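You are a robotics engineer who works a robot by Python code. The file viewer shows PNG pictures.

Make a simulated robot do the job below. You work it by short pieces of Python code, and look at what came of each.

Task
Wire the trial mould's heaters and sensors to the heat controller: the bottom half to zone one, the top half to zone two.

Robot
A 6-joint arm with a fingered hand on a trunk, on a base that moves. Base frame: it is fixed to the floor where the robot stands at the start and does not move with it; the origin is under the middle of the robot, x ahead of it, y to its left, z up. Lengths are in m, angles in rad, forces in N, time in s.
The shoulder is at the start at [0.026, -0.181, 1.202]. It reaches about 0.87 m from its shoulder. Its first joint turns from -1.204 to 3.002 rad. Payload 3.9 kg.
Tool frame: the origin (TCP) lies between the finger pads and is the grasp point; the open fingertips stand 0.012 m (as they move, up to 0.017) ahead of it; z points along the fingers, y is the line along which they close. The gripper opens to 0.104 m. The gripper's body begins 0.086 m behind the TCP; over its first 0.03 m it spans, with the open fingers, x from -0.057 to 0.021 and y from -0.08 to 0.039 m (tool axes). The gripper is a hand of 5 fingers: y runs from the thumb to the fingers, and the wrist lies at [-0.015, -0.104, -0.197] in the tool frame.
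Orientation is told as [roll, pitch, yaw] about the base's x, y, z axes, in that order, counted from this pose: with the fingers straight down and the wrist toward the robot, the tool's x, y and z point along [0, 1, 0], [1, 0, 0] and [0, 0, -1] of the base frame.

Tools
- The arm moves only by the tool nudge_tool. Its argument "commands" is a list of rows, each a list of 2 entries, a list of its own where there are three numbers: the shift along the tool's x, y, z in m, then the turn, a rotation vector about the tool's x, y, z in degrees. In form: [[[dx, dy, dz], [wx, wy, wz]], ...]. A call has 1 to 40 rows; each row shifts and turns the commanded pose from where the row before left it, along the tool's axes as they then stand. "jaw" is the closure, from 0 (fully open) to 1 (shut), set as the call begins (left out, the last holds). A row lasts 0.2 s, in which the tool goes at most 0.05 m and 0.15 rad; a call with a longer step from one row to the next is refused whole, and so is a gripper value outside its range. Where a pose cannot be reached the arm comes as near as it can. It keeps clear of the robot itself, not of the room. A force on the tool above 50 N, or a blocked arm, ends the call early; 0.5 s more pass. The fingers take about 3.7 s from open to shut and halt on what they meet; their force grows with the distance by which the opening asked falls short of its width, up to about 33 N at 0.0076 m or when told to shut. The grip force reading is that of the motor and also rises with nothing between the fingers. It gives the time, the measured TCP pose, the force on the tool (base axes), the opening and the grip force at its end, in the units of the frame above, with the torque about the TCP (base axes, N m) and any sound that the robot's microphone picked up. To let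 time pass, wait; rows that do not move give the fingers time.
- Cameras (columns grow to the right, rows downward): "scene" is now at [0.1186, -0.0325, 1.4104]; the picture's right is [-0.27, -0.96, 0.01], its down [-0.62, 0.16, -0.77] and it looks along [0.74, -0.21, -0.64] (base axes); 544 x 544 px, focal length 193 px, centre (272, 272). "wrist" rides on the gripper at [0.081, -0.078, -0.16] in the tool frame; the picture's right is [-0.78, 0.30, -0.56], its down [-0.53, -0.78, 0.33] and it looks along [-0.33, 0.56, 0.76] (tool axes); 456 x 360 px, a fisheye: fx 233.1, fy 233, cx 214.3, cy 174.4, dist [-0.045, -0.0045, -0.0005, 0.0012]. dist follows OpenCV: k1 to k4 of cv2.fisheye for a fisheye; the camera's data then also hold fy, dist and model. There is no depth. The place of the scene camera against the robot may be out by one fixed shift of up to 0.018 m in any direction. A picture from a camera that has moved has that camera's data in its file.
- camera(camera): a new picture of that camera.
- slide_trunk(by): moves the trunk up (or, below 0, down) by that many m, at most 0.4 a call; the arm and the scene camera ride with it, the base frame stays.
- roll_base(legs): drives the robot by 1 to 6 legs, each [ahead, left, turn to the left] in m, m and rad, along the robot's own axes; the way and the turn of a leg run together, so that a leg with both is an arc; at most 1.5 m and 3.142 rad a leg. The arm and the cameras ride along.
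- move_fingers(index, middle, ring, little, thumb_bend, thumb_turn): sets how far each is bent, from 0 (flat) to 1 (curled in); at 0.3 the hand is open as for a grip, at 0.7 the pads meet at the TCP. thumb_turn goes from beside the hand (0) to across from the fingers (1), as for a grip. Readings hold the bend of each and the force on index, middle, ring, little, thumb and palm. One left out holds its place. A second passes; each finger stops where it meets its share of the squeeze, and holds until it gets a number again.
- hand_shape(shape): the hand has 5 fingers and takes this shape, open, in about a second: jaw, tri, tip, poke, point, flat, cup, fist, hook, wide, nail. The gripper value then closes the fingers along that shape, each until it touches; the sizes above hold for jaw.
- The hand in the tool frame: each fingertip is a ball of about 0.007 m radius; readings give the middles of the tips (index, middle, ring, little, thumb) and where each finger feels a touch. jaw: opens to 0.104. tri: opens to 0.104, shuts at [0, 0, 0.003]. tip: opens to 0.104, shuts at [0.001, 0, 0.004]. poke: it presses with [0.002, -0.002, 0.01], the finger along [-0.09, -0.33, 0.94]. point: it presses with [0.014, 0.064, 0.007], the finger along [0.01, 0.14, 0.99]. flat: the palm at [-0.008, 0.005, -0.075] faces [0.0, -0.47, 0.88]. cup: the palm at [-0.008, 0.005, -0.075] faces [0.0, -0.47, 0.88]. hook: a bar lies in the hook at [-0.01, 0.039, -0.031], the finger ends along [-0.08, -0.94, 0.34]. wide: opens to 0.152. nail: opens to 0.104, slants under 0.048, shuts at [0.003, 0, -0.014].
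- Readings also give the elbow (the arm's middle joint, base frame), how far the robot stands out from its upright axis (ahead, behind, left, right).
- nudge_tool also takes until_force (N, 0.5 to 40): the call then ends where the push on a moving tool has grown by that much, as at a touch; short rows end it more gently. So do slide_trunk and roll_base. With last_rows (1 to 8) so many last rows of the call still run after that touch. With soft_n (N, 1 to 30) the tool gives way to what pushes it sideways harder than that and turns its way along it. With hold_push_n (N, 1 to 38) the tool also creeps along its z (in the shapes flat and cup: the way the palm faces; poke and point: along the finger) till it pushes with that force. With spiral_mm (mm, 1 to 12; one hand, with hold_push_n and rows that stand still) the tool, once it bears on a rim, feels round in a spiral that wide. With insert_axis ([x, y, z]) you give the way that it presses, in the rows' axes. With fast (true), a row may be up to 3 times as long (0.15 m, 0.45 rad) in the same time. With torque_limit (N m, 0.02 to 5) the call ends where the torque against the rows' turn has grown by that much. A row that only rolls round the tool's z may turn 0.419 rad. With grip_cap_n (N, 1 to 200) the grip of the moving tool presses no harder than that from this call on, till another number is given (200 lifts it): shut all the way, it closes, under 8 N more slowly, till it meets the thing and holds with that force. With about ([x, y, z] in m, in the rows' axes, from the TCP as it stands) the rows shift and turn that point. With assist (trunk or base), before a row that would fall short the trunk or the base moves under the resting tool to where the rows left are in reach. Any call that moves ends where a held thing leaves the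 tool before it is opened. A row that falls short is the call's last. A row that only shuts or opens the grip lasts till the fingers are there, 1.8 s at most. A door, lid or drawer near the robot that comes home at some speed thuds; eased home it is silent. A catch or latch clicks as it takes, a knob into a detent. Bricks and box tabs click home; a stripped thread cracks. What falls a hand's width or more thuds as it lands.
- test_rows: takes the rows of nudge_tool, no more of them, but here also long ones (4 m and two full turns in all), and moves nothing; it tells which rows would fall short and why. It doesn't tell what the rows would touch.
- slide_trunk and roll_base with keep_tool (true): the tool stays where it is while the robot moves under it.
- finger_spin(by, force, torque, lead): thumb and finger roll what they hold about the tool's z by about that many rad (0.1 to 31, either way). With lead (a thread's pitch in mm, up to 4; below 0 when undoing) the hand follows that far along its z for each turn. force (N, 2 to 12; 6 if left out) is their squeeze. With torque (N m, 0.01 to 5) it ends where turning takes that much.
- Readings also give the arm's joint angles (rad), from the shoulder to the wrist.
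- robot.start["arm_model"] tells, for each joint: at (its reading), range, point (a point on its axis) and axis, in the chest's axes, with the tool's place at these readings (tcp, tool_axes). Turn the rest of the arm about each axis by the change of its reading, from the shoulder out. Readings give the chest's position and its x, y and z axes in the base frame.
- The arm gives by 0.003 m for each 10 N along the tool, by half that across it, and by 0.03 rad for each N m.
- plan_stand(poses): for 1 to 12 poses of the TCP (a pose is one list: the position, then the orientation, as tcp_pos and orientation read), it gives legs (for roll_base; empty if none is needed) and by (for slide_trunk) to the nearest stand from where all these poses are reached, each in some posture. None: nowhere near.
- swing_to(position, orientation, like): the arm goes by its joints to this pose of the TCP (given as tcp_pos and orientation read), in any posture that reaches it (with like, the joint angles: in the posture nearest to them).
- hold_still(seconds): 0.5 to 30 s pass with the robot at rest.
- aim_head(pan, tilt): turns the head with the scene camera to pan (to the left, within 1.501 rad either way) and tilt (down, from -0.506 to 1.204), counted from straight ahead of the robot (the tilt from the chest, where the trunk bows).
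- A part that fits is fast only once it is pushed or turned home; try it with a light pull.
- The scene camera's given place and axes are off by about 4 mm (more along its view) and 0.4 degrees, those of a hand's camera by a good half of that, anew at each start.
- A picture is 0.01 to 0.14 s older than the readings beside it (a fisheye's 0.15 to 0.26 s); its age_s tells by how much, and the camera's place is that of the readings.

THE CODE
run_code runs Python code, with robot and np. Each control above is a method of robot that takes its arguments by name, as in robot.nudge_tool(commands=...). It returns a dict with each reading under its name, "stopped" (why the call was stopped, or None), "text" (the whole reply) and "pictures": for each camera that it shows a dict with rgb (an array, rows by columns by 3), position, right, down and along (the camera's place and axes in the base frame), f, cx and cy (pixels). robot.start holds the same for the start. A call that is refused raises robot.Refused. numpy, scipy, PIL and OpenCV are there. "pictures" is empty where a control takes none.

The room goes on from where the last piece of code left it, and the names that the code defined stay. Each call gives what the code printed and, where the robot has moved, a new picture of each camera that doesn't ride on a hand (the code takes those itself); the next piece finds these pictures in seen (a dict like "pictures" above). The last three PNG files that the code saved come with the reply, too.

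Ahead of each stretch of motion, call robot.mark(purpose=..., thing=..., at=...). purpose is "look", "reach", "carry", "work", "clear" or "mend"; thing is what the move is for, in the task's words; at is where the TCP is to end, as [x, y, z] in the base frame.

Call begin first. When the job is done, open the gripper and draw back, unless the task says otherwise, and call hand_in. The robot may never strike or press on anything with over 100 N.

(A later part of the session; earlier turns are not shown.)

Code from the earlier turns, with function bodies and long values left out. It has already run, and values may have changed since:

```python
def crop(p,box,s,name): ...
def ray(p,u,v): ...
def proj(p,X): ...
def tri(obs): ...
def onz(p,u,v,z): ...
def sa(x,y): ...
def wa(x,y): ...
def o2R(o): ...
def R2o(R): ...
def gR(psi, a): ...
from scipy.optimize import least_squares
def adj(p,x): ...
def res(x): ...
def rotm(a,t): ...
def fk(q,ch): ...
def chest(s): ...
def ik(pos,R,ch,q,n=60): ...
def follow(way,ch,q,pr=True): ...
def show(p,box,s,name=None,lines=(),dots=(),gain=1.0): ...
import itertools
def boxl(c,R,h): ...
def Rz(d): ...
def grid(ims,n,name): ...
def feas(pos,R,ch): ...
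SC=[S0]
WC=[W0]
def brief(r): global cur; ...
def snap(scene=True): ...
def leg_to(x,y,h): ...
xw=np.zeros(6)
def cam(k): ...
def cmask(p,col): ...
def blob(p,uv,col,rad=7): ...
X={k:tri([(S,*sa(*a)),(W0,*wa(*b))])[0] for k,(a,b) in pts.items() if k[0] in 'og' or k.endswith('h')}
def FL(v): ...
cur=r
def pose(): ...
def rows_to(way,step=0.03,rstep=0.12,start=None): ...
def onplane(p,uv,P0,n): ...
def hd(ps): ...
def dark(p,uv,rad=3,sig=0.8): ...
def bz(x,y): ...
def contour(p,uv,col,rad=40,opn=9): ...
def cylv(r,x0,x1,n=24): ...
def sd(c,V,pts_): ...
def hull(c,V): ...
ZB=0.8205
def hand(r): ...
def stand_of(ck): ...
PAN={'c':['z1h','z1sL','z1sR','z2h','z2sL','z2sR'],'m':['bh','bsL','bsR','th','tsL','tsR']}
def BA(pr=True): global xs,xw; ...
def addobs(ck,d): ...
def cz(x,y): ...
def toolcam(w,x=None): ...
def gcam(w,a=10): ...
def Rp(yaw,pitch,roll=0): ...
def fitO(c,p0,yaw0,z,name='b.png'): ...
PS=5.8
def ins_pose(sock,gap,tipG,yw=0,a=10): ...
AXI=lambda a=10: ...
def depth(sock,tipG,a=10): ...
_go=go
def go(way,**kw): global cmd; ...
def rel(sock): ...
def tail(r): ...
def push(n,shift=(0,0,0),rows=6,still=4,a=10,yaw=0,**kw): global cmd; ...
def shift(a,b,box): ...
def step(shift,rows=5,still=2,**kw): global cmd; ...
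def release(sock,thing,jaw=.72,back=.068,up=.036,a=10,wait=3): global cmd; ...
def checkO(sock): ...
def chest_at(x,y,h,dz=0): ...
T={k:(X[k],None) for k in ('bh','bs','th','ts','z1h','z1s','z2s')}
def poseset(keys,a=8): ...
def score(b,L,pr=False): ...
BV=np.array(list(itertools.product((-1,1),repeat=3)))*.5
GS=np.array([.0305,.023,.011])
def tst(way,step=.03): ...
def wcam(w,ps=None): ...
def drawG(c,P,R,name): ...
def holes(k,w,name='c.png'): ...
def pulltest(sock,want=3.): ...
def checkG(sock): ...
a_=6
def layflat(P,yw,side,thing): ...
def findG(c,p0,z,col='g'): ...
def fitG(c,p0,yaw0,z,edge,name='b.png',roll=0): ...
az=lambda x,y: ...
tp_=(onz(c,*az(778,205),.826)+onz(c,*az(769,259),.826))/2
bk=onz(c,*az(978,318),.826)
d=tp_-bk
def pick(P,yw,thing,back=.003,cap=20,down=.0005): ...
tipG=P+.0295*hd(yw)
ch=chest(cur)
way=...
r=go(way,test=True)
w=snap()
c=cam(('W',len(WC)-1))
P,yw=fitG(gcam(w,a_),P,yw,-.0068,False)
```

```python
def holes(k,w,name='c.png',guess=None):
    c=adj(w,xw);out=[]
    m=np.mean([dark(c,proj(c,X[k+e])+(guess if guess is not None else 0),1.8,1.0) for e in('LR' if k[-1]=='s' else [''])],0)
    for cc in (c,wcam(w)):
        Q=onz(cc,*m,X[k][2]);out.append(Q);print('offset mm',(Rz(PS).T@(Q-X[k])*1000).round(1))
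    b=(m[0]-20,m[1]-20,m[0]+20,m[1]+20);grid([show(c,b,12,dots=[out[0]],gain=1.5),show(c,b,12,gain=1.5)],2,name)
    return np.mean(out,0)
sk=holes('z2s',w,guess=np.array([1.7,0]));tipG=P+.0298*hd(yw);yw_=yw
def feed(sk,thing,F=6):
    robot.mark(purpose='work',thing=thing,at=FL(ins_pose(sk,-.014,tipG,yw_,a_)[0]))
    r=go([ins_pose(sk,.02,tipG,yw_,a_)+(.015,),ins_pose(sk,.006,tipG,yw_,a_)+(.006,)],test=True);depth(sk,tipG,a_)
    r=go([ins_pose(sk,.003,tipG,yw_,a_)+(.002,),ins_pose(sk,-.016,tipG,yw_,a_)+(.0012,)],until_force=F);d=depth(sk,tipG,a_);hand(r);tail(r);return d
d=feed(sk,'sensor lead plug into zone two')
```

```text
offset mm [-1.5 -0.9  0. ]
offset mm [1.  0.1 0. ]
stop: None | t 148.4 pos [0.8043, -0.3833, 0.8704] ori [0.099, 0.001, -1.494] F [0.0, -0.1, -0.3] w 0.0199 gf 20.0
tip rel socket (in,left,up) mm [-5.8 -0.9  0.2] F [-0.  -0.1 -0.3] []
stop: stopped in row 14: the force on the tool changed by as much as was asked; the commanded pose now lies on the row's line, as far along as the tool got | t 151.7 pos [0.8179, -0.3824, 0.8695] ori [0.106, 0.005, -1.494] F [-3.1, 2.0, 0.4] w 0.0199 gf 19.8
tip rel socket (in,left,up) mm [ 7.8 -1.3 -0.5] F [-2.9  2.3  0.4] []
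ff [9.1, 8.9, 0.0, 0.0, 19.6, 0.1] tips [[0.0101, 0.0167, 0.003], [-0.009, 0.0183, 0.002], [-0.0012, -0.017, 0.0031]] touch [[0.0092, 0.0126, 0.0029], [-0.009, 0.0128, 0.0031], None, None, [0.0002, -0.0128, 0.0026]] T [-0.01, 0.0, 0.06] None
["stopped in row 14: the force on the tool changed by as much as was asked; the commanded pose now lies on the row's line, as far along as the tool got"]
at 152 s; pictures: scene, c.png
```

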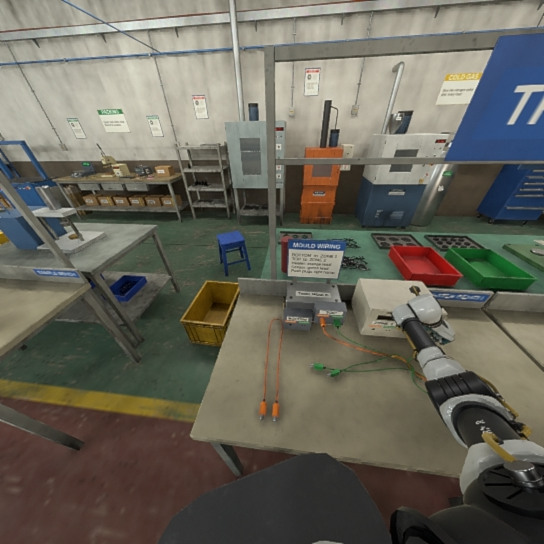

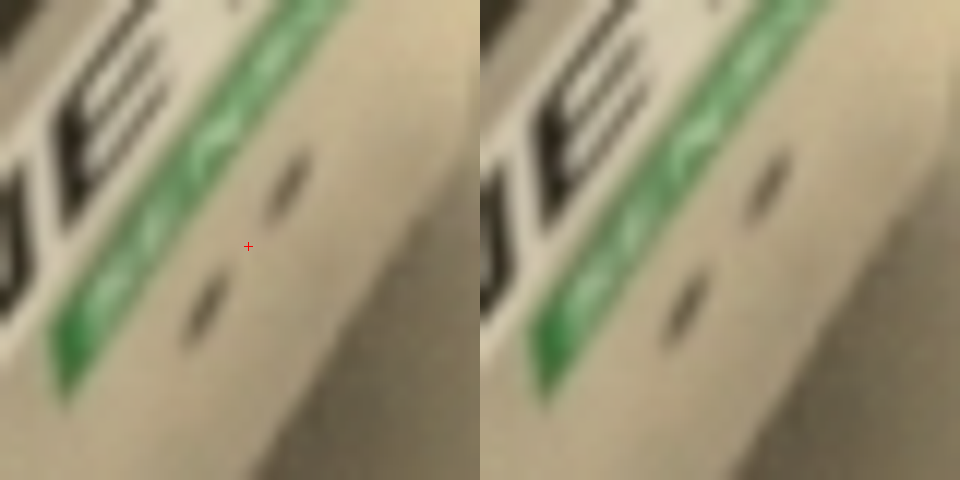

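```python
t,R=pose()
r=go([(t+Rz(PS)@[.018,.002,0],R,.0015)],until_force=15,jaw=1.0,grip_cap_n=24);depth(sk,tipG,a_);hand(r);tail(r)
if 'snap' in r['text']:
    d=pulltest(sk,3.5)
    if d<.0035:
        release(sk,'sensor lead plug in zone two',jaw=.655,back=.09,up=.035,a=8,wait=2);c=checkG(sk);show(SC[-1],(270,300,500,480),5,'c.png')
```

```text
stop: stopped in row 13: the force on the tool changed by as much as was asked; the commanded pose now lies on the row's line, as far along as the tool got | t 154.9 pos [0.8243, -0.3813, 0.8711] ori [0.096, 0.002, -1.5] F [-7.5, -0.2, 2.4] w 0.0192 gf 23.9
tip rel socket (in,left,up) mm [14.3 -1.1  0.8] F [-7.5  0.6  2.4] []
ff [11.9, 10.7, 0.0, 0.0, 23.6, 0.0] tips [[0.0091, 0.0159, 0.0038], [-0.0102, 0.0166, 0.0026], [-0.0027, -0.017, 0.0029]] touch [[0.01, 0.0115, 0.0025], [-0.0103, 0.0142, 0.0028], None, None, [-0.0016, -0.0124, 0.0025]] T [0.0, -0.01, -0.13] None
['heard: snap', "stopped in row 13: the force on the tool changed by as much as was asked; the commanded pose now lies on the row's line, as far along as the tool got"]
TCP rel socket mm [-17.8  -0.4   7.8] F [-7.5  0.6  2.4]
stop: None | t 156.1 pos [0.822, -0.3798, 0.8708] ori [0.101, 0.001, -1.494] F [1.6, -0.8, -0.7] w 0.019 gf 24.2
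ff [12.2, 10.4, 0.0, 0.1, 21.0, 0.1] tips [[0.0098, 0.0165, 0.0039], [-0.0102, 0.0166, 0.0026], [0.0, -0.017, 0.0024]] touch [[0.009, 0.0129, 0.0038], [-0.0096, 0.0126, 0.0023], None, None, [-0.0008, -0.0122, 0.0034]] T [-0.07, 0.0, 0.02] None
['mean force: [2.74, -1.49, -0.81]']
TCP rel socket mm [-19.9   1.3   7.5] F [ 1.5 -1.  -0.7]
stop: None | t 159.4 pos [0.7495, -0.389, 0.8984] ori [0.146, -0.001, -1.468] F [-0.9, 0.1, -0.2] w 0.0355 gf 0.1
[]
W 39 S 20
at 159 s; pictures: scene, a.png, b.png, c.png
```

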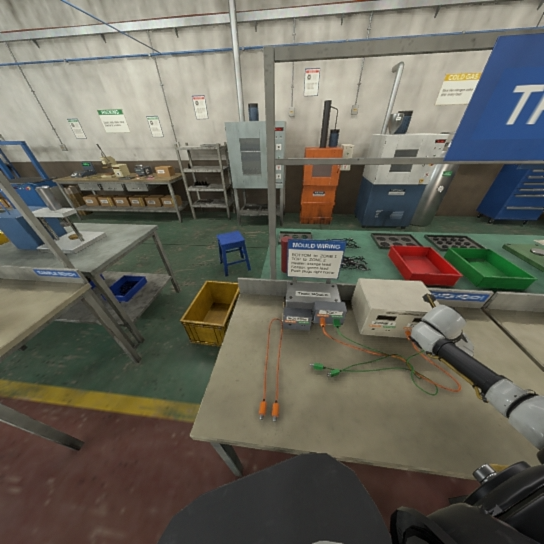

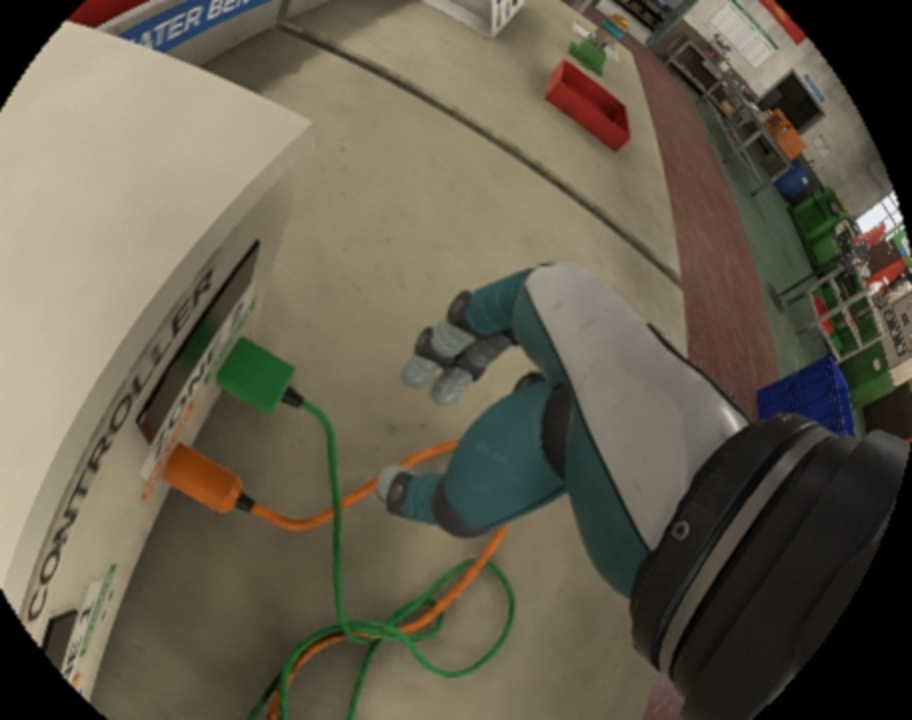

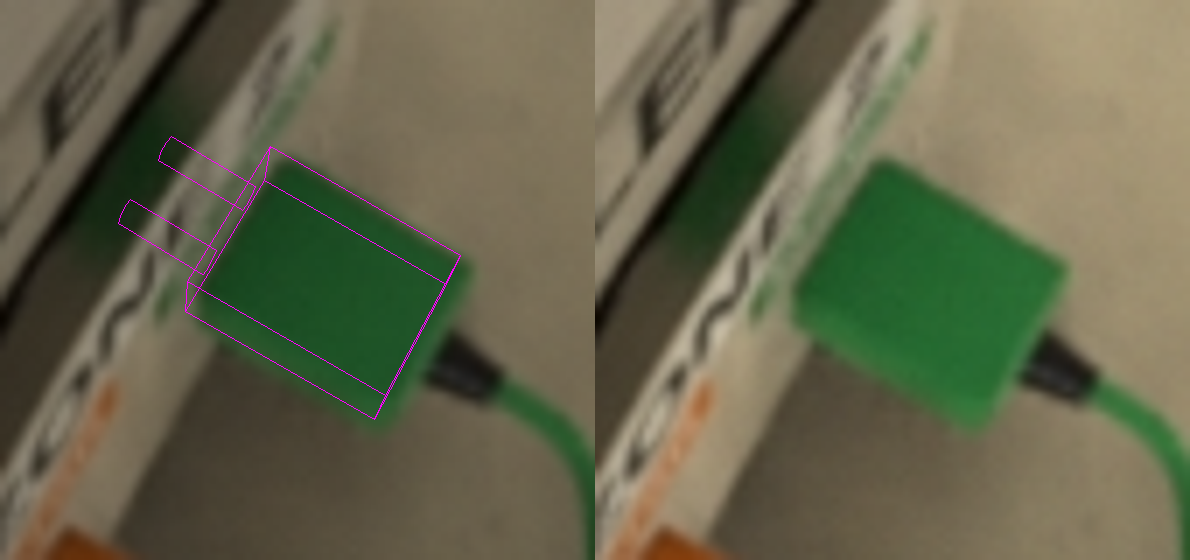

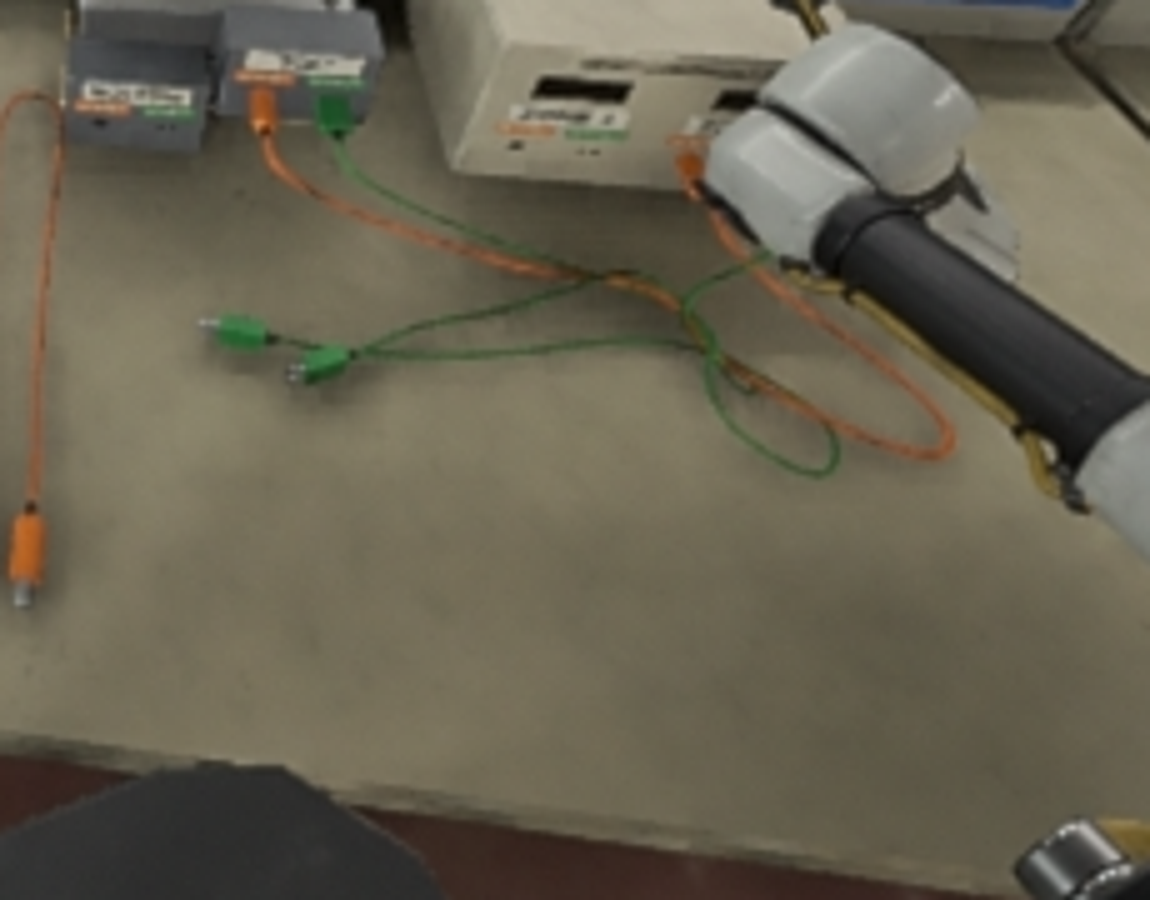

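```python
s=cam(('S',len(SC)-1));sz=lambda x,y:(270+x/5-.5,300+y/5-.5)
for nm,a,b in (('A',(203,325),(272,339)),('B',(290,375),(354,355))):
    p1,p2=onz(s,*sz(*a),.832),onz(s,*sz(*b),.832);d=p1-p2;T['g'+nm]=(p2+.019*d/np.linalg.norm(d),np.degrees(np.arctan2(d[1],d[0])));print(T['g'+nm])
for k in ('o2a','o2b'):
    c=cam(('W',24));T[k]=fitO(c,X[k],186,.8295,None)
show(WC[39],(115,250,275,360),7,'a.png',gain=1.3);show(SC[-1],(370,335,470,405),11,'b.png',gain=1.2)
for k in ('bs','z1s','bh','z1h'):T[k]=(X[k],None)
b0=(.1675,.0792,.484,0);score(b0,poseset(['gA','gB','bs','z1s','bh','z1h','o2a','o2b'],6),True)
L=poseset(['o2a','bh','gB','z1s','o2b','gA','bs','z1h'],7)
rs=[(score(b,L),b) for b in itertools.product((.1,.13,0.16,.19),(.1,.13,.16,.19,.22,.25),(.3,.4,.5,.6,.7),(0,-.04))]
rs.sort(reverse=True);print([(r_,round(np.hypot(r_[1][0]-.39,r_[1][1]-.33),2)) for r_ in rs[:12]]);score(rs[0][1],L,True)
```

```text
(array([0.6353, 0.0154, 0.832 ]), np.float64(89.53000438433001))
(array([ 0.6263, -0.0439,  0.832 ]), np.float64(117.65375548807222))
plug [0.4695 0.1865 0.8295] 186.3 res 0.27
plug [0.4737 0.1474 0.8295] 186.7 res 0.45
gA [-0.2   0.05  0.    1.92 -0.2  -1.11  0.59] 0.25 [ 0.24 -0.11  1.  ]
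gA^ [-0.18  0.06  0.    2.06 -0.18 -1.27  0.56] 0.26 [ 0.24 -0.11  1.  ]
gB [-0.38  0.52  0.    2.01  0.43 -0.92  0.27] 0.51 [ 0.27 -0.26  1.05]
gB^ [-0.41  0.65  0.    2.14  0.45 -0.98  0.41] 0.38 [ 0.29 -0.29  1.07]
bs [ 0.8  -0.1   0.    0.52 -0.68 -1.56  2.16] 0.07 [0.47 0.07 1.12]
bs- [ 0.43 -0.2   0.    1.17 -0.82 -1.8   1.98] -0.0 [0.37 0.06 1.04]
z1s [ 0.47  0.5   0.    0.93 -0.21 -1.46  1.77] 0.48 [ 0.47 -0.14  1.08]
z1s- [ 0.04  0.63  0.    1.53 -0.02 -1.71  1.92] 0.3 [ 0.39 -0.23  1.06]
bh no
bh- [ 0.51 -0.29  0.    1.01 -0.86 -1.78  2.08] -0.09 [0.38 0.09 1.06]
z1h [ 0.48  0.4   0.    0.98 -0.3  -1.53  1.81] 0.47 [ 0.47 -0.11  1.07]
z1h- [ 0.11  0.47  0.    1.55 -0.18 -1.78  1.88] 0.23 [ 0.39 -0.18  1.04]
o2a [-0.1  -0.32  0.    1.95  0.33 -1.71 -1.15] -0.12 [0.21 0.01 1.01]
o2a^ [-0.07 -0.37  0.    2.07  0.28 -1.85 -1.12] -0.17 [0.21 0.03 1.02]
o2b [-0.14 -0.18  0.    2.02  0.47 -1.72 -1.1 ] 0.02 [ 0.22 -0.03  1.  ]
o2b^ [-0.11 -0.21  0.    2.14  0.45 -1.86 -1.04] -0.01 [ 0.22 -0.02  1.  ]
[((0.05, (0.16, 0.1, 0.6, 0)), np.float64(0.33)), ((0.01, (0.16, 0.19, 0.4, 0)), np.float64(0.27)), ((0.0, (0.16, 0.13, 0.5, 0)), np.float64(0.3)), ((-0.01, (0.13, 0.16, 0.4, -0.04)), np.float64(0.31)), ((-0.02, (0.19, 0.25, 0.3, 0)), np.float64(0.22)), ((-0.03, (0.19, 0.19, 0.4, 0)), np.float64(0.24)), ((-0.04, (0.19, 0.13, 0.5, 0)), np.float64(0.28)), ((-0.04, (0.16, 0.16, 0.4, 0)), np.float64(0.29)), ((-0.06, (0.19, 0.22, 0.3, 0)), np.float64(0.23)), ((-0.08, (0.19, 0.16, 0.4, 0)), np.float64(0.26)), ((-0.08, (0.16, 0.1, 0.5, -0.04)), np.float64(0.33)), ((-0.1, (0.13, 0.16, 0.5, 0)), np.float64(0.31))]
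o2a [-0.17 -0.09  0.    2.05  0.54 -1.64 -0.96] 0.11 [ 0.23 -0.04  1.  ]
o2a^ [-0.15 -0.1   0.    2.18  0.53 -1.78 -0.89] 0.1 [ 0.24 -0.03  1.  ]
bh [ 0.77 -0.04  0.    0.58 -0.64 -1.61  2.2 ] 0.13 [0.47 0.11 1.11]
bh- [ 0.42 -0.15  0.    1.19 -0.76 -1.85  2.06] 0.05 [0.38 0.09 1.04]
gB [-0.64  0.83  0.    2.    0.38 -0.63  0.67] 0.38 [ 0.32 -0.31  1.13]
gB^ [-0.86  1.19  0.    2.07  0.12 -0.5   1.25] 0.25 [ 0.38 -0.34  1.22]
z1s [ 0.27  0.69  0.    1.04  0.   -1.46  1.87] 0.55 [ 0.47 -0.16  1.09]
z1s- [-0.26  0.93  0.    1.63  0.31 -1.61  2.22] 0.4 [ 0.4  -0.28  1.13]
o2b [-0.24  0.08  0.    2.11  0.69 -1.59 -0.91] 0.28 [ 0.25 -0.09  1.  ]
o2b^ [-0.22  0.1   0.    2.24  0.71 -1.7  -0.8 ] 0.28 [ 0.25 -0.1   1.  ]
gA [-0.36  0.31  0.    1.99 -0.1  -1.07  0.86] 0.51 [ 0.26 -0.17  1.02]
gA^ [-0.36  0.37  0.    2.13 -0.05 -1.21  0.89] 0.39 [ 0.27 -0.19  1.03]
bs [ 0.65  0.04  0.    0.79 -0.59 -1.65  2.1 ] 0.24 [0.46 0.07 1.08]
bs- [ 0.34 -0.05  0.    1.33 -0.69 -1.86  1.99] 0.15 [0.38 0.05 1.02]
z1h [ 0.31  0.59  0.    1.1  -0.09 -1.55  1.89] 0.46 [ 0.47 -0.13  1.07]
z1h- [-0.13  0.74  0.    1.65  0.13 -1.75  2.13] 0.26 [ 0.4  -0.23  1.08]
at 159 s; pictures: a.png, b.png
```

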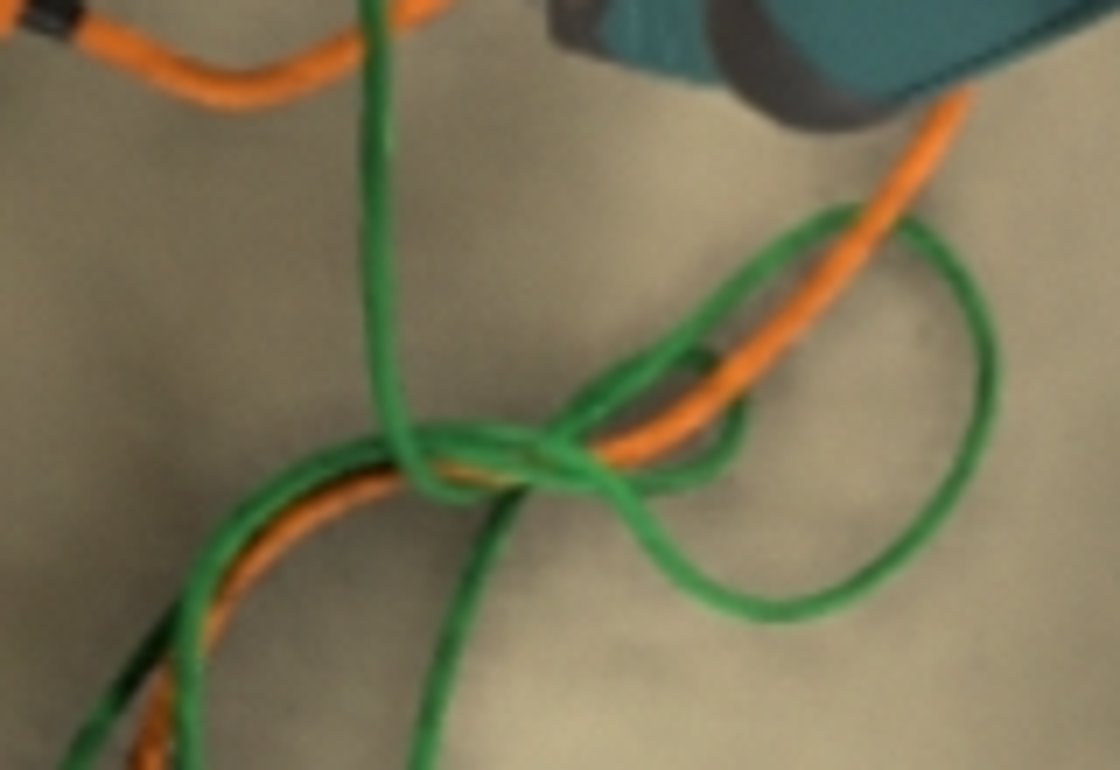

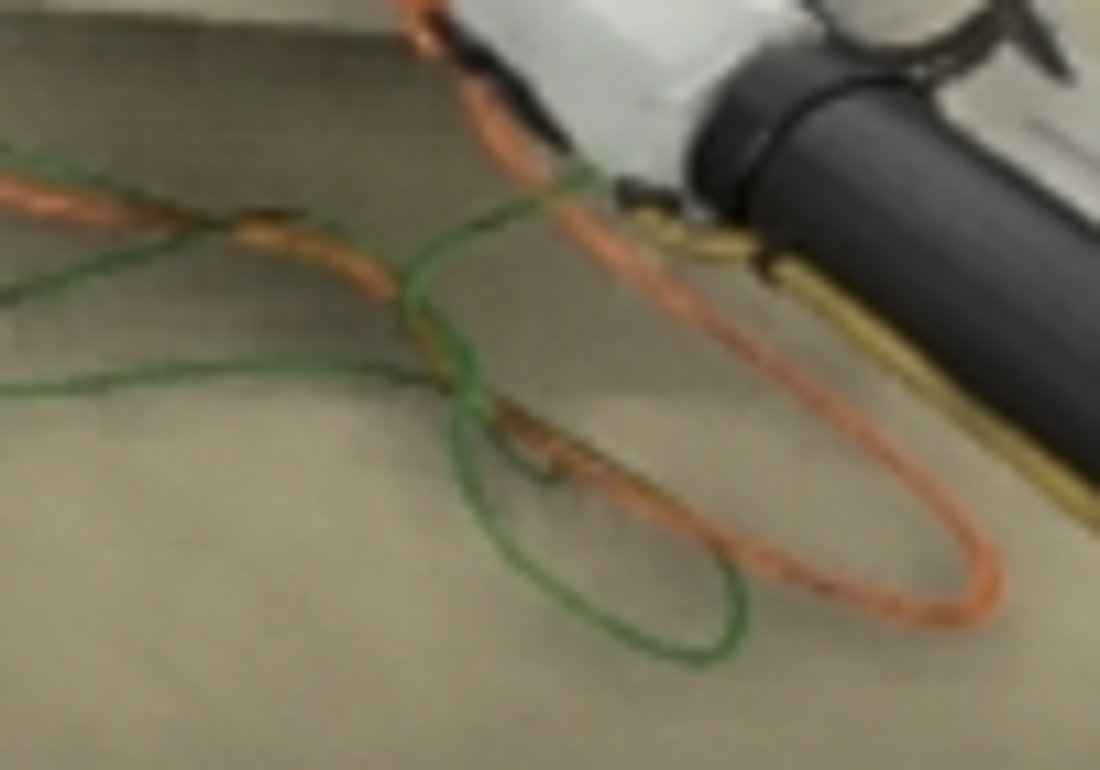

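```python
s=cam(('S',len(SC)-1));show(s,(195,425,275,500),10,'a.png',gain=1.5);c=cam(('W',24));show(c,(0,140,130,360),4,'b.png',gain=1.4)
print([onz(s,u,v,0) for u,v in [(236,476),(243,473)]],onz(c,*wa(65,418),0))
for z in (.1,.2,.3):print(z,[np.hypot(*(onz(c,*wa(*p_),z)[:2]-[.1675,.0792])).round(3) for p_ in [(70,427),(150,452),(205,510),(231,610),(200,710)]])
L=poseset(['o2a','bh','gB','z1s','o2b','gA','bs','z1h'],7)
rs=[(score(b,L),b) for b in itertools.product((.14,0.155,.17),(.06,.08,.1,.12),(.55,.6,.65,.7,.75),(0,))]
rs.sort(reverse=True);print(rs[:12])
```

```text
[array([0.3822, 0.3492, 0.    ]), array([0.4011, 0.3153, 0.    ])] [0.393  0.3356 0.    ]
0.1 [np.float64(0.296), np.float64(0.294), np.float64(0.293), np.float64(0.288), np.float64(0.33)]
0.2 [np.float64(0.273), np.float64(0.283), np.float64(0.286), np.float64(0.277), np.float64(0.298)]
0.3 [np.float64(0.253), np.float64(0.273), np.float64(0.278), np.float64(0.266), np.float64(0.268)]
[(0.07, (0.155, 0.08, 0.65, 0)), (0.06, (0.155, 0.1, 0.6, 0)), (0.05, (0.17, 0.08, 0.65, 0)), (0.04, (0.17, 0.06, 0.7, 0)), (0.04, (0.155, 0.12, 0.55, 0)), (0.04, (0.155, 0.06, 0.7, 0)), (0.03, (0.17, 0.1, 0.6, 0)), (0.02, (0.17, 0.12, 0.55, 0)), (-0.01, (0.17, 0.1, 0.55, 0)), (-0.02, (0.17, 0.08, 0.6, 0)), (-0.03, (0.17, 0.06, 0.65, 0)), (-0.05, (0.155, 0.1, 0.55, 0))]
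at 159 s; pictures: a.png, b.png
```

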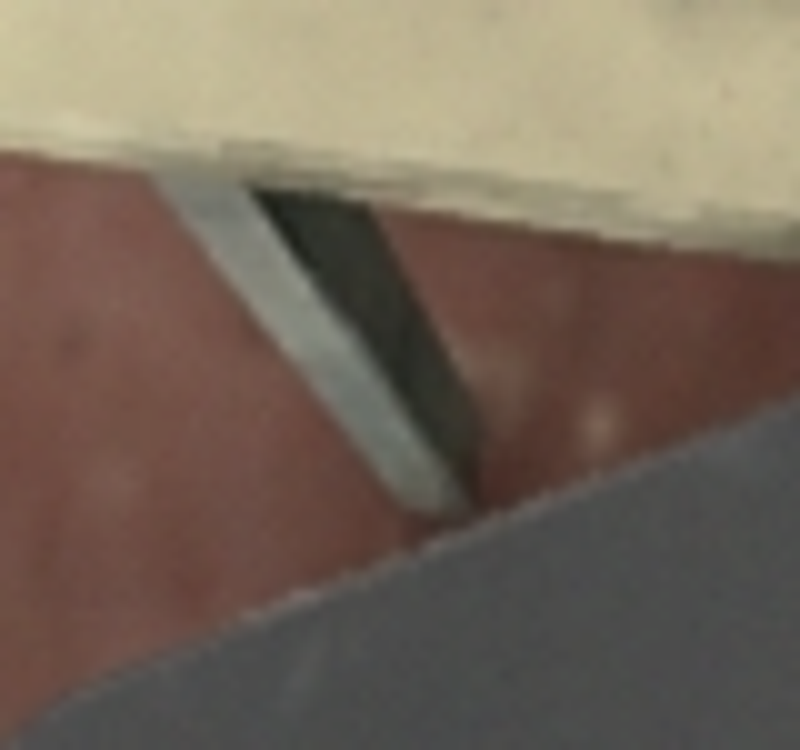

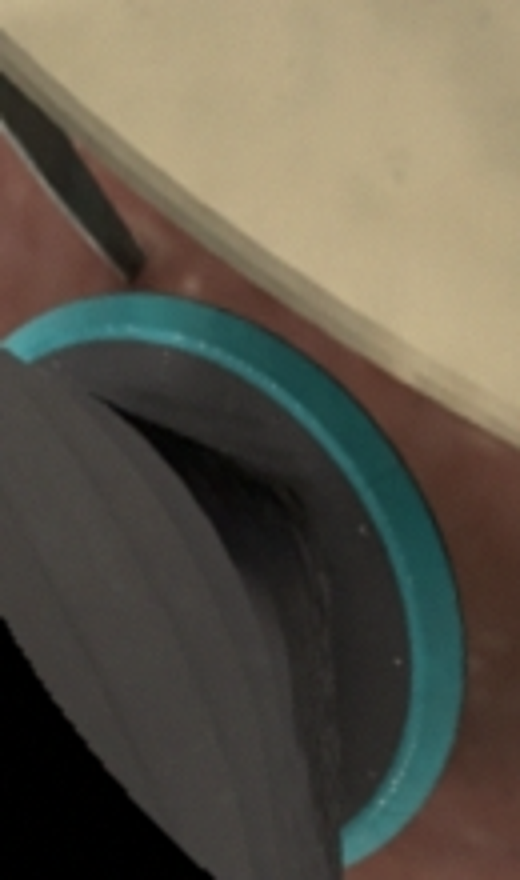

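```python
robot.mark(purpose='reach',thing='second green sensor lead plug',at=FL(T['gA'][0]))
r=go([([.70,-.26,.925],gR(28,8)),([.625,-.075,.90],gR(76,6))],test=True)
r=robot.roll_base(legs=[leg_to(0.157,0.079,0.65)]);brief(r);cmd=None;print(r['robot x, y, heading'])
w=snap();c=wcam(w);show(c,(0,0,456,360),2,'a.png');P,yw=fitG(c,findG(c,T['gA'][0],.832),90,.832,True)
```

```text
stop: None | t 162.9 pos [0.628, -0.0733, 0.9013] ori [0.106, 0.002, -0.244] F [-0.9, -1.2, -0.6] w 0.0355 gf 0.1
rebased by [0.003  0.0017 0.0013]
stop: None | t 164.1 pos [0.637, 0.0043, 0.9006] ori [0.107, 0.003, -0.079] F [0.3, -0.7, 0.3] w 0.0355 gf 0.0
[0.158, 0.0776, 0.651]
W 40 S 21
plug [0.6387 0.0218 0.832 ] 91.1 res 0.17
at 164 s; pictures: scene, a.png, b.png
```

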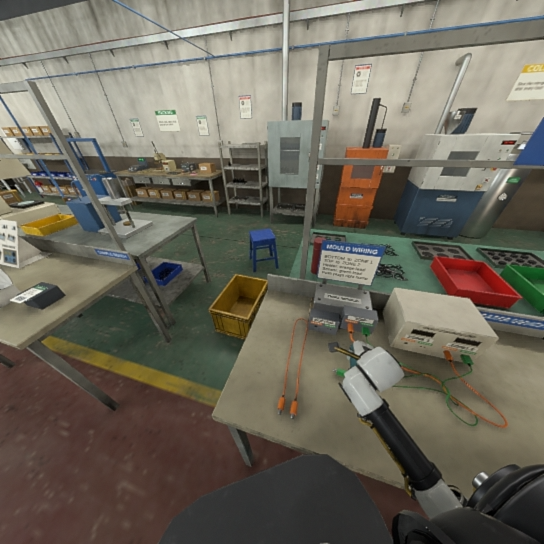

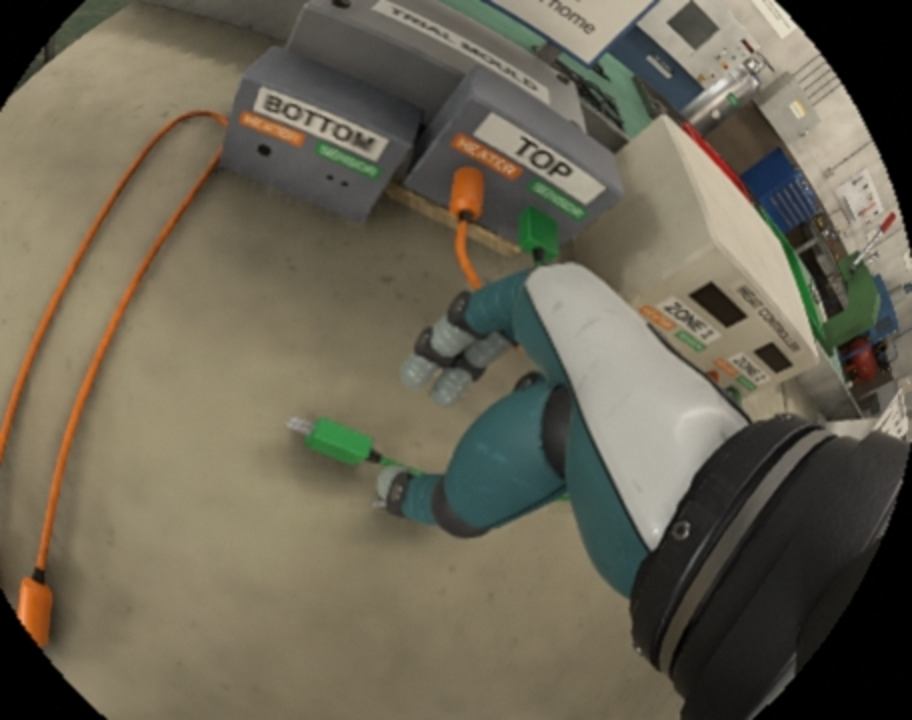

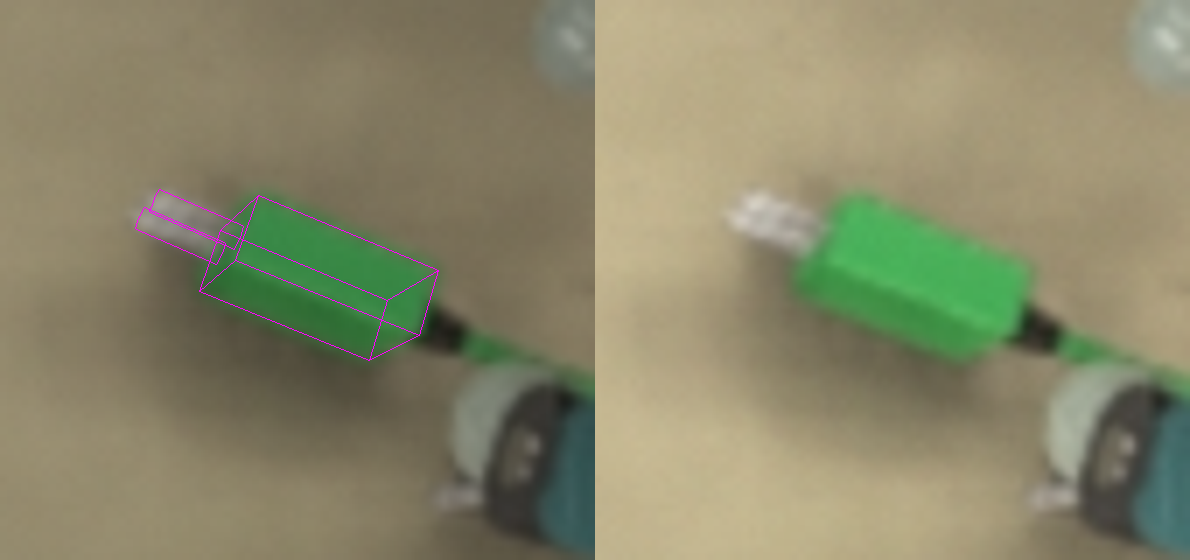

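```python
addobs(('W',40),{'bh':(264,150),'bsL':(329,177),'bsR':(344,184)});BA(('b','z1'))
for k in ('bs','z1s'):X[k]=(X[k+'L']+X[k+'R'])/2
def layflat(P,yw,side,thing):
    e=hd(yw-90)*side;R=gR(yw,a_);g=np.r_[(P+.008*e-.0005*hd(yw))[:2],ZB+.025]
    robot.mark(purpose='work',thing=thing,at=FL(g+.029*e+[0,0,.005]))
    r=go([(g+[0,0,.02],R,.012),(g,R,.007),(g+.004*e,R,.003),(g+.015*e+[0,0,.0065],R,.0025),(g+.029*e+[0,0,.005],R,.0025)],test=True,extra=4);tail(r)
    w=snap(False);show(w,(140,140,270,280),5,'a.png',gain=1.2);return wcam(w)
a_=6
c=layflat(P,yw,-1,'second green sensor lead plug, laid flat')
```

```text
bh [0.7887 0.1445 0.8522] [0.002  0.0015 0.0019]
bsL [0.7939 0.0943 0.8522] [0.0019 0.0014 0.0019]
bsR [0.7951 0.0833 0.8522] [0.0018 0.0014 0.0019]
z1h [ 0.8239 -0.1922  0.8632] [0.0017 0.0015 0.0019]
z1sL [ 0.8288 -0.242   0.8632] [0.0017 0.0015 0.002 ]
z1sR [ 0.83   -0.2531  0.8633] [0.0018 0.0015 0.002 ]
xs [-0.0099  0.0128 -0.0012 -0.0002 -0.0008  0.0132] xw [-0.001   0.0018 -0.0057 -0.0023  0.0048 -0.0018] stands [ 0.     -0.0006 -0.0012  0.0016 -0.0001  0.0002  0.0008 -0.0002 -0.0007 -0.     -0.     -0.    ] {'c': np.float64(5.725788536244298), 'm': np.float64(5.937982871848529)} rms 0.18 []
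stop: None | t 169.2 pos [0.6005, 0.0196, 0.8507] ori [0.104, 0.002, 0.018] F [-0.1, 0.3, 0.6] w 0.0355 gf 0.0
['mean force: [-0.18, -0.11, 0.2]']
W 41 S 21
at 169 s; pictures: scene, a.png
```

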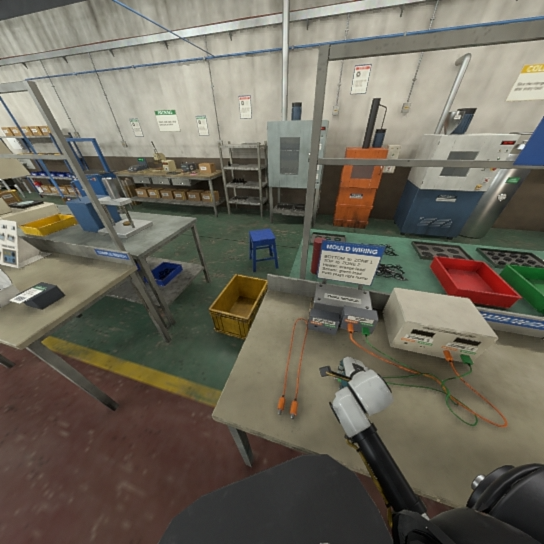

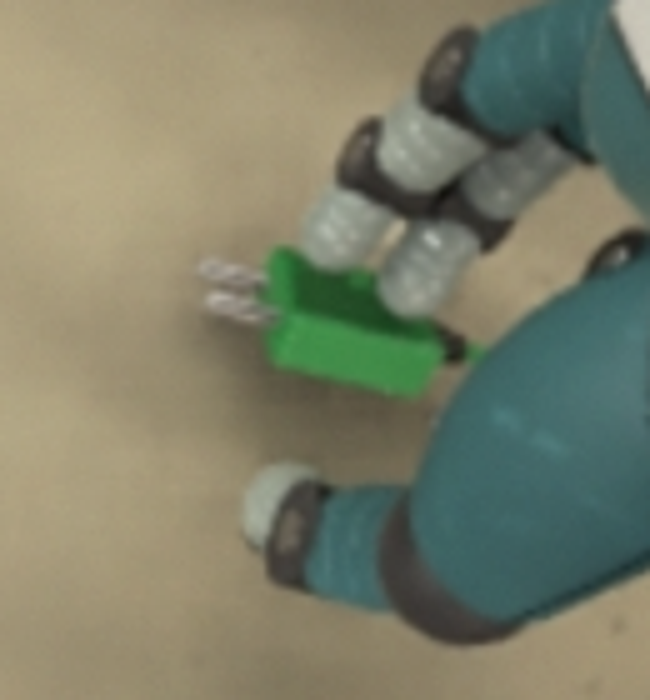

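```python
w=snap(False);grid([show(WC[i],(140,140,270,280),4,gain=1.3) for i in (-2,-1)],2,'a.png')
```

```text
W 42 S 21
at 169 s; pictures: a.png
```

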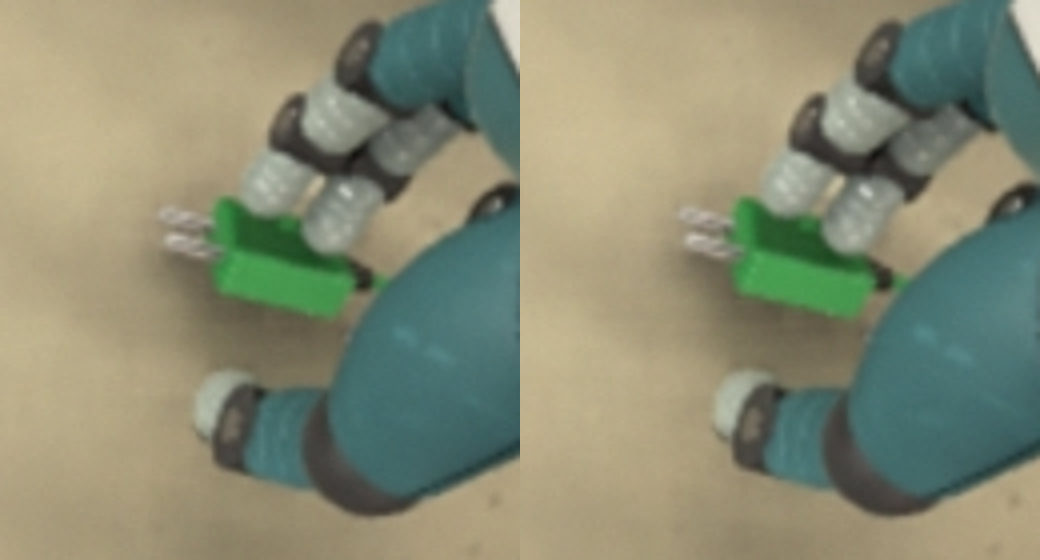

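```python
t,R=cmd
r=go([(np.r_[(t-.006*hd(10))[:2],.8445],gR(98,a_),.002)],extra=3);tail(r);hand(r)
w=snap(False);show(w,(140,140,270,280),5,'a.png',gain=1.3)
```

```text
stop: None | t 171.9 pos [0.5953, 0.0185, 0.8455] ori [0.108, 0.0, 0.135] F [0.2, -0.1, 3.1] w 0.0353 gf 0.2
['mean force: [-0.18, -0.1, 1.5]']
ff [0.0, 2.5, 0.0, 0.0, 0.0, 0.1] tips [[0.0089, 0.0252, 0.004], [-0.0093, 0.0232, 0.0037], [0.0005, -0.0262, 0.003]] touch [None, [-0.0132, 0.0235, 0.0116], None, None, None] T [-0.02, -0.04, 0.01] None
W 43 S 21
at 172 s; pictures: scene, a.png
```

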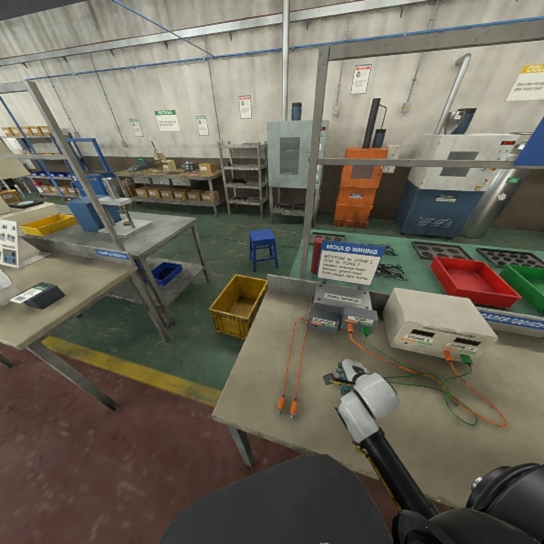

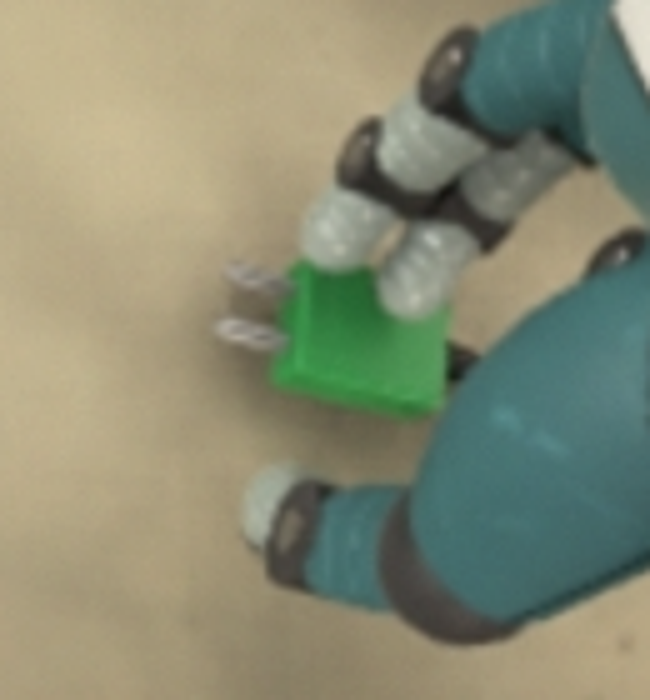

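```python
c=wcam(w);az=lambda x,y:(140+x/5-.5,140+y/5-.5)
tp_=(onz(c,*az(225,268),.826)+onz(c,*az(215,328),.826))/2;bk=onz(c,*az(430,358),.826);d=tp_-bk;yw=np.degrees(np.arctan2(d[1],d[0]));P=tp_-.0295*hd(yw);print(P,yw)
robot.mark(purpose='reach',thing='second green sensor lead plug',at=FL(P))
t,R=cmd
r=go([(t+[.002,0,.004],R,.004),(np.r_[(P-.004*hd(yw))[:2],.847],gR(yw,a_),.007)],test=True,extra=1)
w=snap(False);show(w,(140,140,270,280),5,'a.png',gain=1.3);P,yw=fitG(wcam(w),P,yw,.826,False)
```

```text
[0.6119 0.0147 0.826 ] 110.96393036542007
stop: None | t 173.5 pos [0.6134, 0.0102, 0.847] ori [0.108, 0.001, 0.37] F [0.6, 0.2, -0.3] w 0.0359 gf 0.0
W 44 S 21
plug [0.6109 0.0141 0.826 ] 112.0 res 0.36
at 173 s; pictures: scene, a.png, b.png
```

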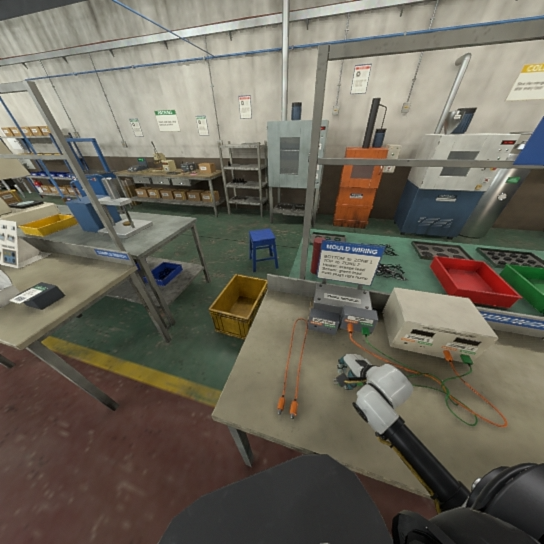

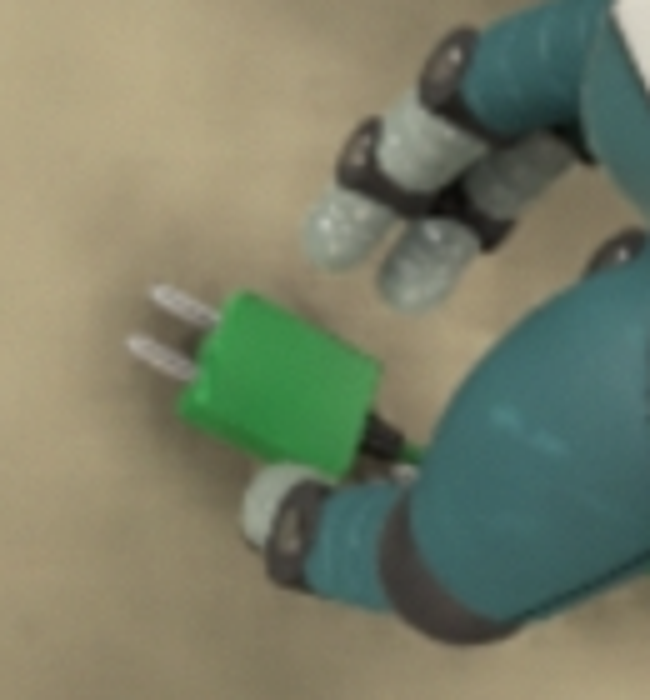

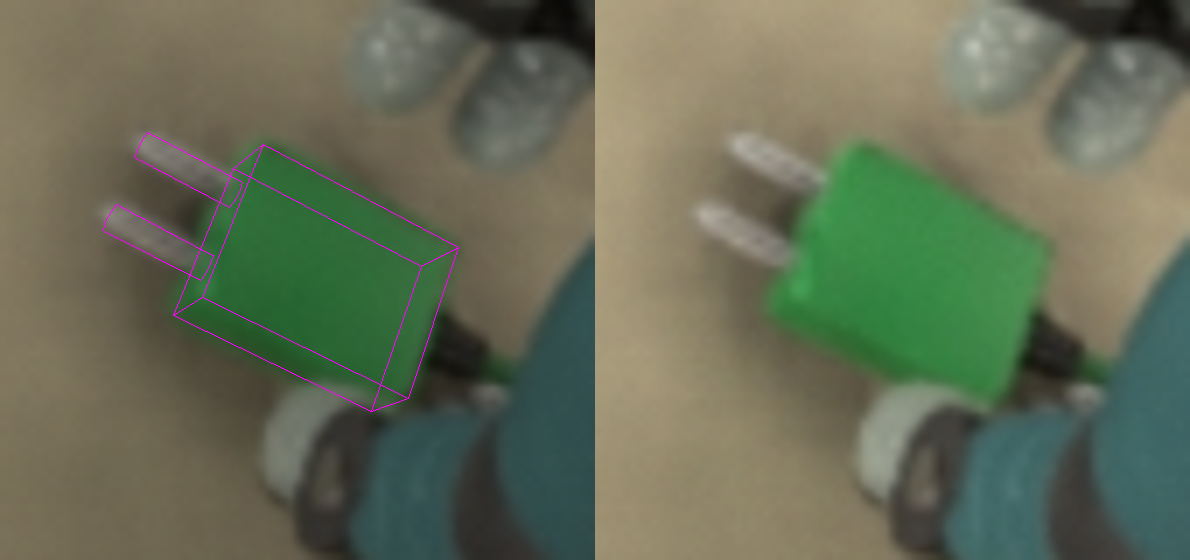

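```python
pick(P,yw,'second green sensor lead plug',back=.0035)
w=snap(False);P,yw=fitG(gcam(w,a_),[.003,0],0,-.0068,False,None);tipG=P+.0295*hd(yw)
assert abs(cur['gripper_width']-.02)<.003 and abs(yw)<7
robot.mark(purpose='carry',thing='sensor lead plug to bottom half',at=FL(ins_pose(X['bs'],.01,tipG,0,a_)[0]))
r=go([([.612,.022,.858],gR(100,a_),.008),([.64,.07,.866],gR(50,a_)),ins_pose(X['bs'],.09,tipG,1,a_)],test=True,until_force=5);hand(r)
w=snap();c=cam(('W',len(WC)-1));show(c,(20,60,300,290),4,'a.png',dots=[X[k] for k in PAN['m']]);P,yw=fitG(gcam(w,a_),P,yw,-.0068,False);show(SC[-1],(290,295,520,450),5,'c.png')
```

```text
stop: stopped in row 11: the force on the tool changed by as much as was asked; the commanded pose now lies on the row's line, as far along as the tool got | t 176.2 pos [0.6131, 0.0114, 0.8324] ori [0.101, -0.004, 0.383] F [1.4, 0.2, 1.5] w 0.0349 gf 0.0
ff [0.1, 2.5, 0.1, 0.0, 0.0, 0.0] tips [[0.0089, 0.0252, 0.004], [-0.009, 0.0248, 0.0045], [0.0005, -0.0262, 0.003]] touch [None, [-0.0132, 0.0244, 0.0119], None, None, None] T [-0.01, -0.08, -0.01] None
stop: None | t 178.6 pos [0.6118, 0.0107, 0.8334] ori [0.101, -0.003, 0.383] F [0.5, -0.3, 1.5] w 0.0191 gf 19.7
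ff [9.4, 10.8, 0.0, 0.0, 18.8, 0.0] tips [[0.008, 0.0155, 0.0038], [-0.0096, 0.0168, 0.0038], [-0.0005, -0.0179, 0.0028]] touch [[0.0079, 0.0114, 0.0041], [-0.0095, 0.0125, 0.0052], None, None, [0.0009, -0.0127, 0.0025]] T [0.03, -0.02, 0.0] None
W 45 S 21
plug [ 0.0021  0.0015 -0.0068] 2.6 res 0.62
TEST: would fall short: row 10, 11, 12, 13, 14, 15, 16, 17, 18, 19 (row 10: the arm would meet the robot's body; short by 0.007 m and 0.105 rad; another posture of the arm reaches the last pose; with assist the robot looks for a place from which the rows are in reach)
fingertips at the last pose, as now bent (base frame): [[0.683, 0.059, 0.856], [0.666, 0.057, 0.854], [0.641, 0.077, 0.921], [0.629, 0.076, 0.925], [0.672, 0.092, 0.856]]
Traceback (most recent call last):
  File "code89", line 6, in <module>
    r=go([([.612,.022,.858],gR(100,a_),.008),([.64,.07,.866],gR(50,a_)),ins_pose(X['bs'],.09,tipG,1,a_)],test=True,until_force=5);hand(r)
  File "code37", line 6, in go
    r=_go(way,**kw)
  File "code26", line 8, in go
    if not tr.startswith('every row is in reach'): print('TEST:',tr); raise Exception('rows fall short')
                                                                      ^^^^^^^^^^^^^^^^^^^^^^^^^^^^^^^^^^
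Exception: rows fall short
at 179 s; pictures: scene
```

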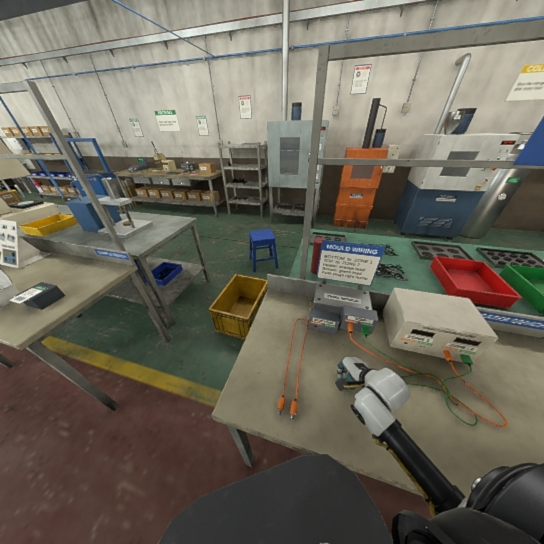

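```python
ch=chest(cur)
def tst(way,step=.05):
    rows=rows_to(way,step,rstep=.145,start=cmd);s=robot.test_rows(commands=rows)['text'].split('\n')[0];return len(rows),s[:170]
for gap in (.09,.07,.05):
    way=[([.62,.02,.858],gR(100,a_)),([.67,.045,.868],gR(55,a_)),ins_pose(X['bs'],gap,tipG,1,a_),ins_pose(X['bs'],-.03,tipG,1,a_)];print(gap,tst(way))
    print('bh',tst(way[:2]+[ins_pose(X['bs'],.04,tipG,1,a_),ins_pose(X['bh'],-.035,tipG,1,a_),ins_pose(X['bh'],gap,tipG,1,a_)]))
follow([('',np.array(w_[0]),w_[1]) for w_ in way],ch,cur['joint angles'])
for k in ('o2b','o2a'):print(k,tst([([.6,.03,.87],gR(130,6)),([.55,.08,.87],gR(175,6)),(T[k][0]+[0,0,.03],gR(186,6)),(T[k][0],gR(186,6))]))
```

```text
0.09 (18, 'every row is in reach')
bh (20, 'every row is in reach')
0.07 (18, 'every row is in reach')
bh (20, 'every row is in reach')
0.05 (17, 'every row is in reach')
bh (19, 'every row is in reach')
 [-0.41  0.37  0.    2.11 -0.01 -1.11  0.77] err 0.000 0.000 elbow [ 0.27 -0.21  1.03]
 [-0.04  0.06  0.    1.82 -0.53 -1.49  1.28] err 0.000 0.000 elbow [ 0.3  -0.07  0.99]
 [ 0.4   0.    0.    1.22 -0.61 -1.87  2.07] err 0.000 0.000 elbow [0.4  0.04 1.03]
 [ 0.68  0.07  0.    0.77 -0.55 -1.69  2.13] err 0.000 0.000 elbow [0.47 0.06 1.09]
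o2b (13, 'every row is in reach')
o2a (13, "would fall short: row 12 (row 12: the arm would meet the robot's body; short by 0.028 m and 0.035 rad; another posture of the arm reaches the last pose; with assist the r")
at 179 s; pictures: scene
```

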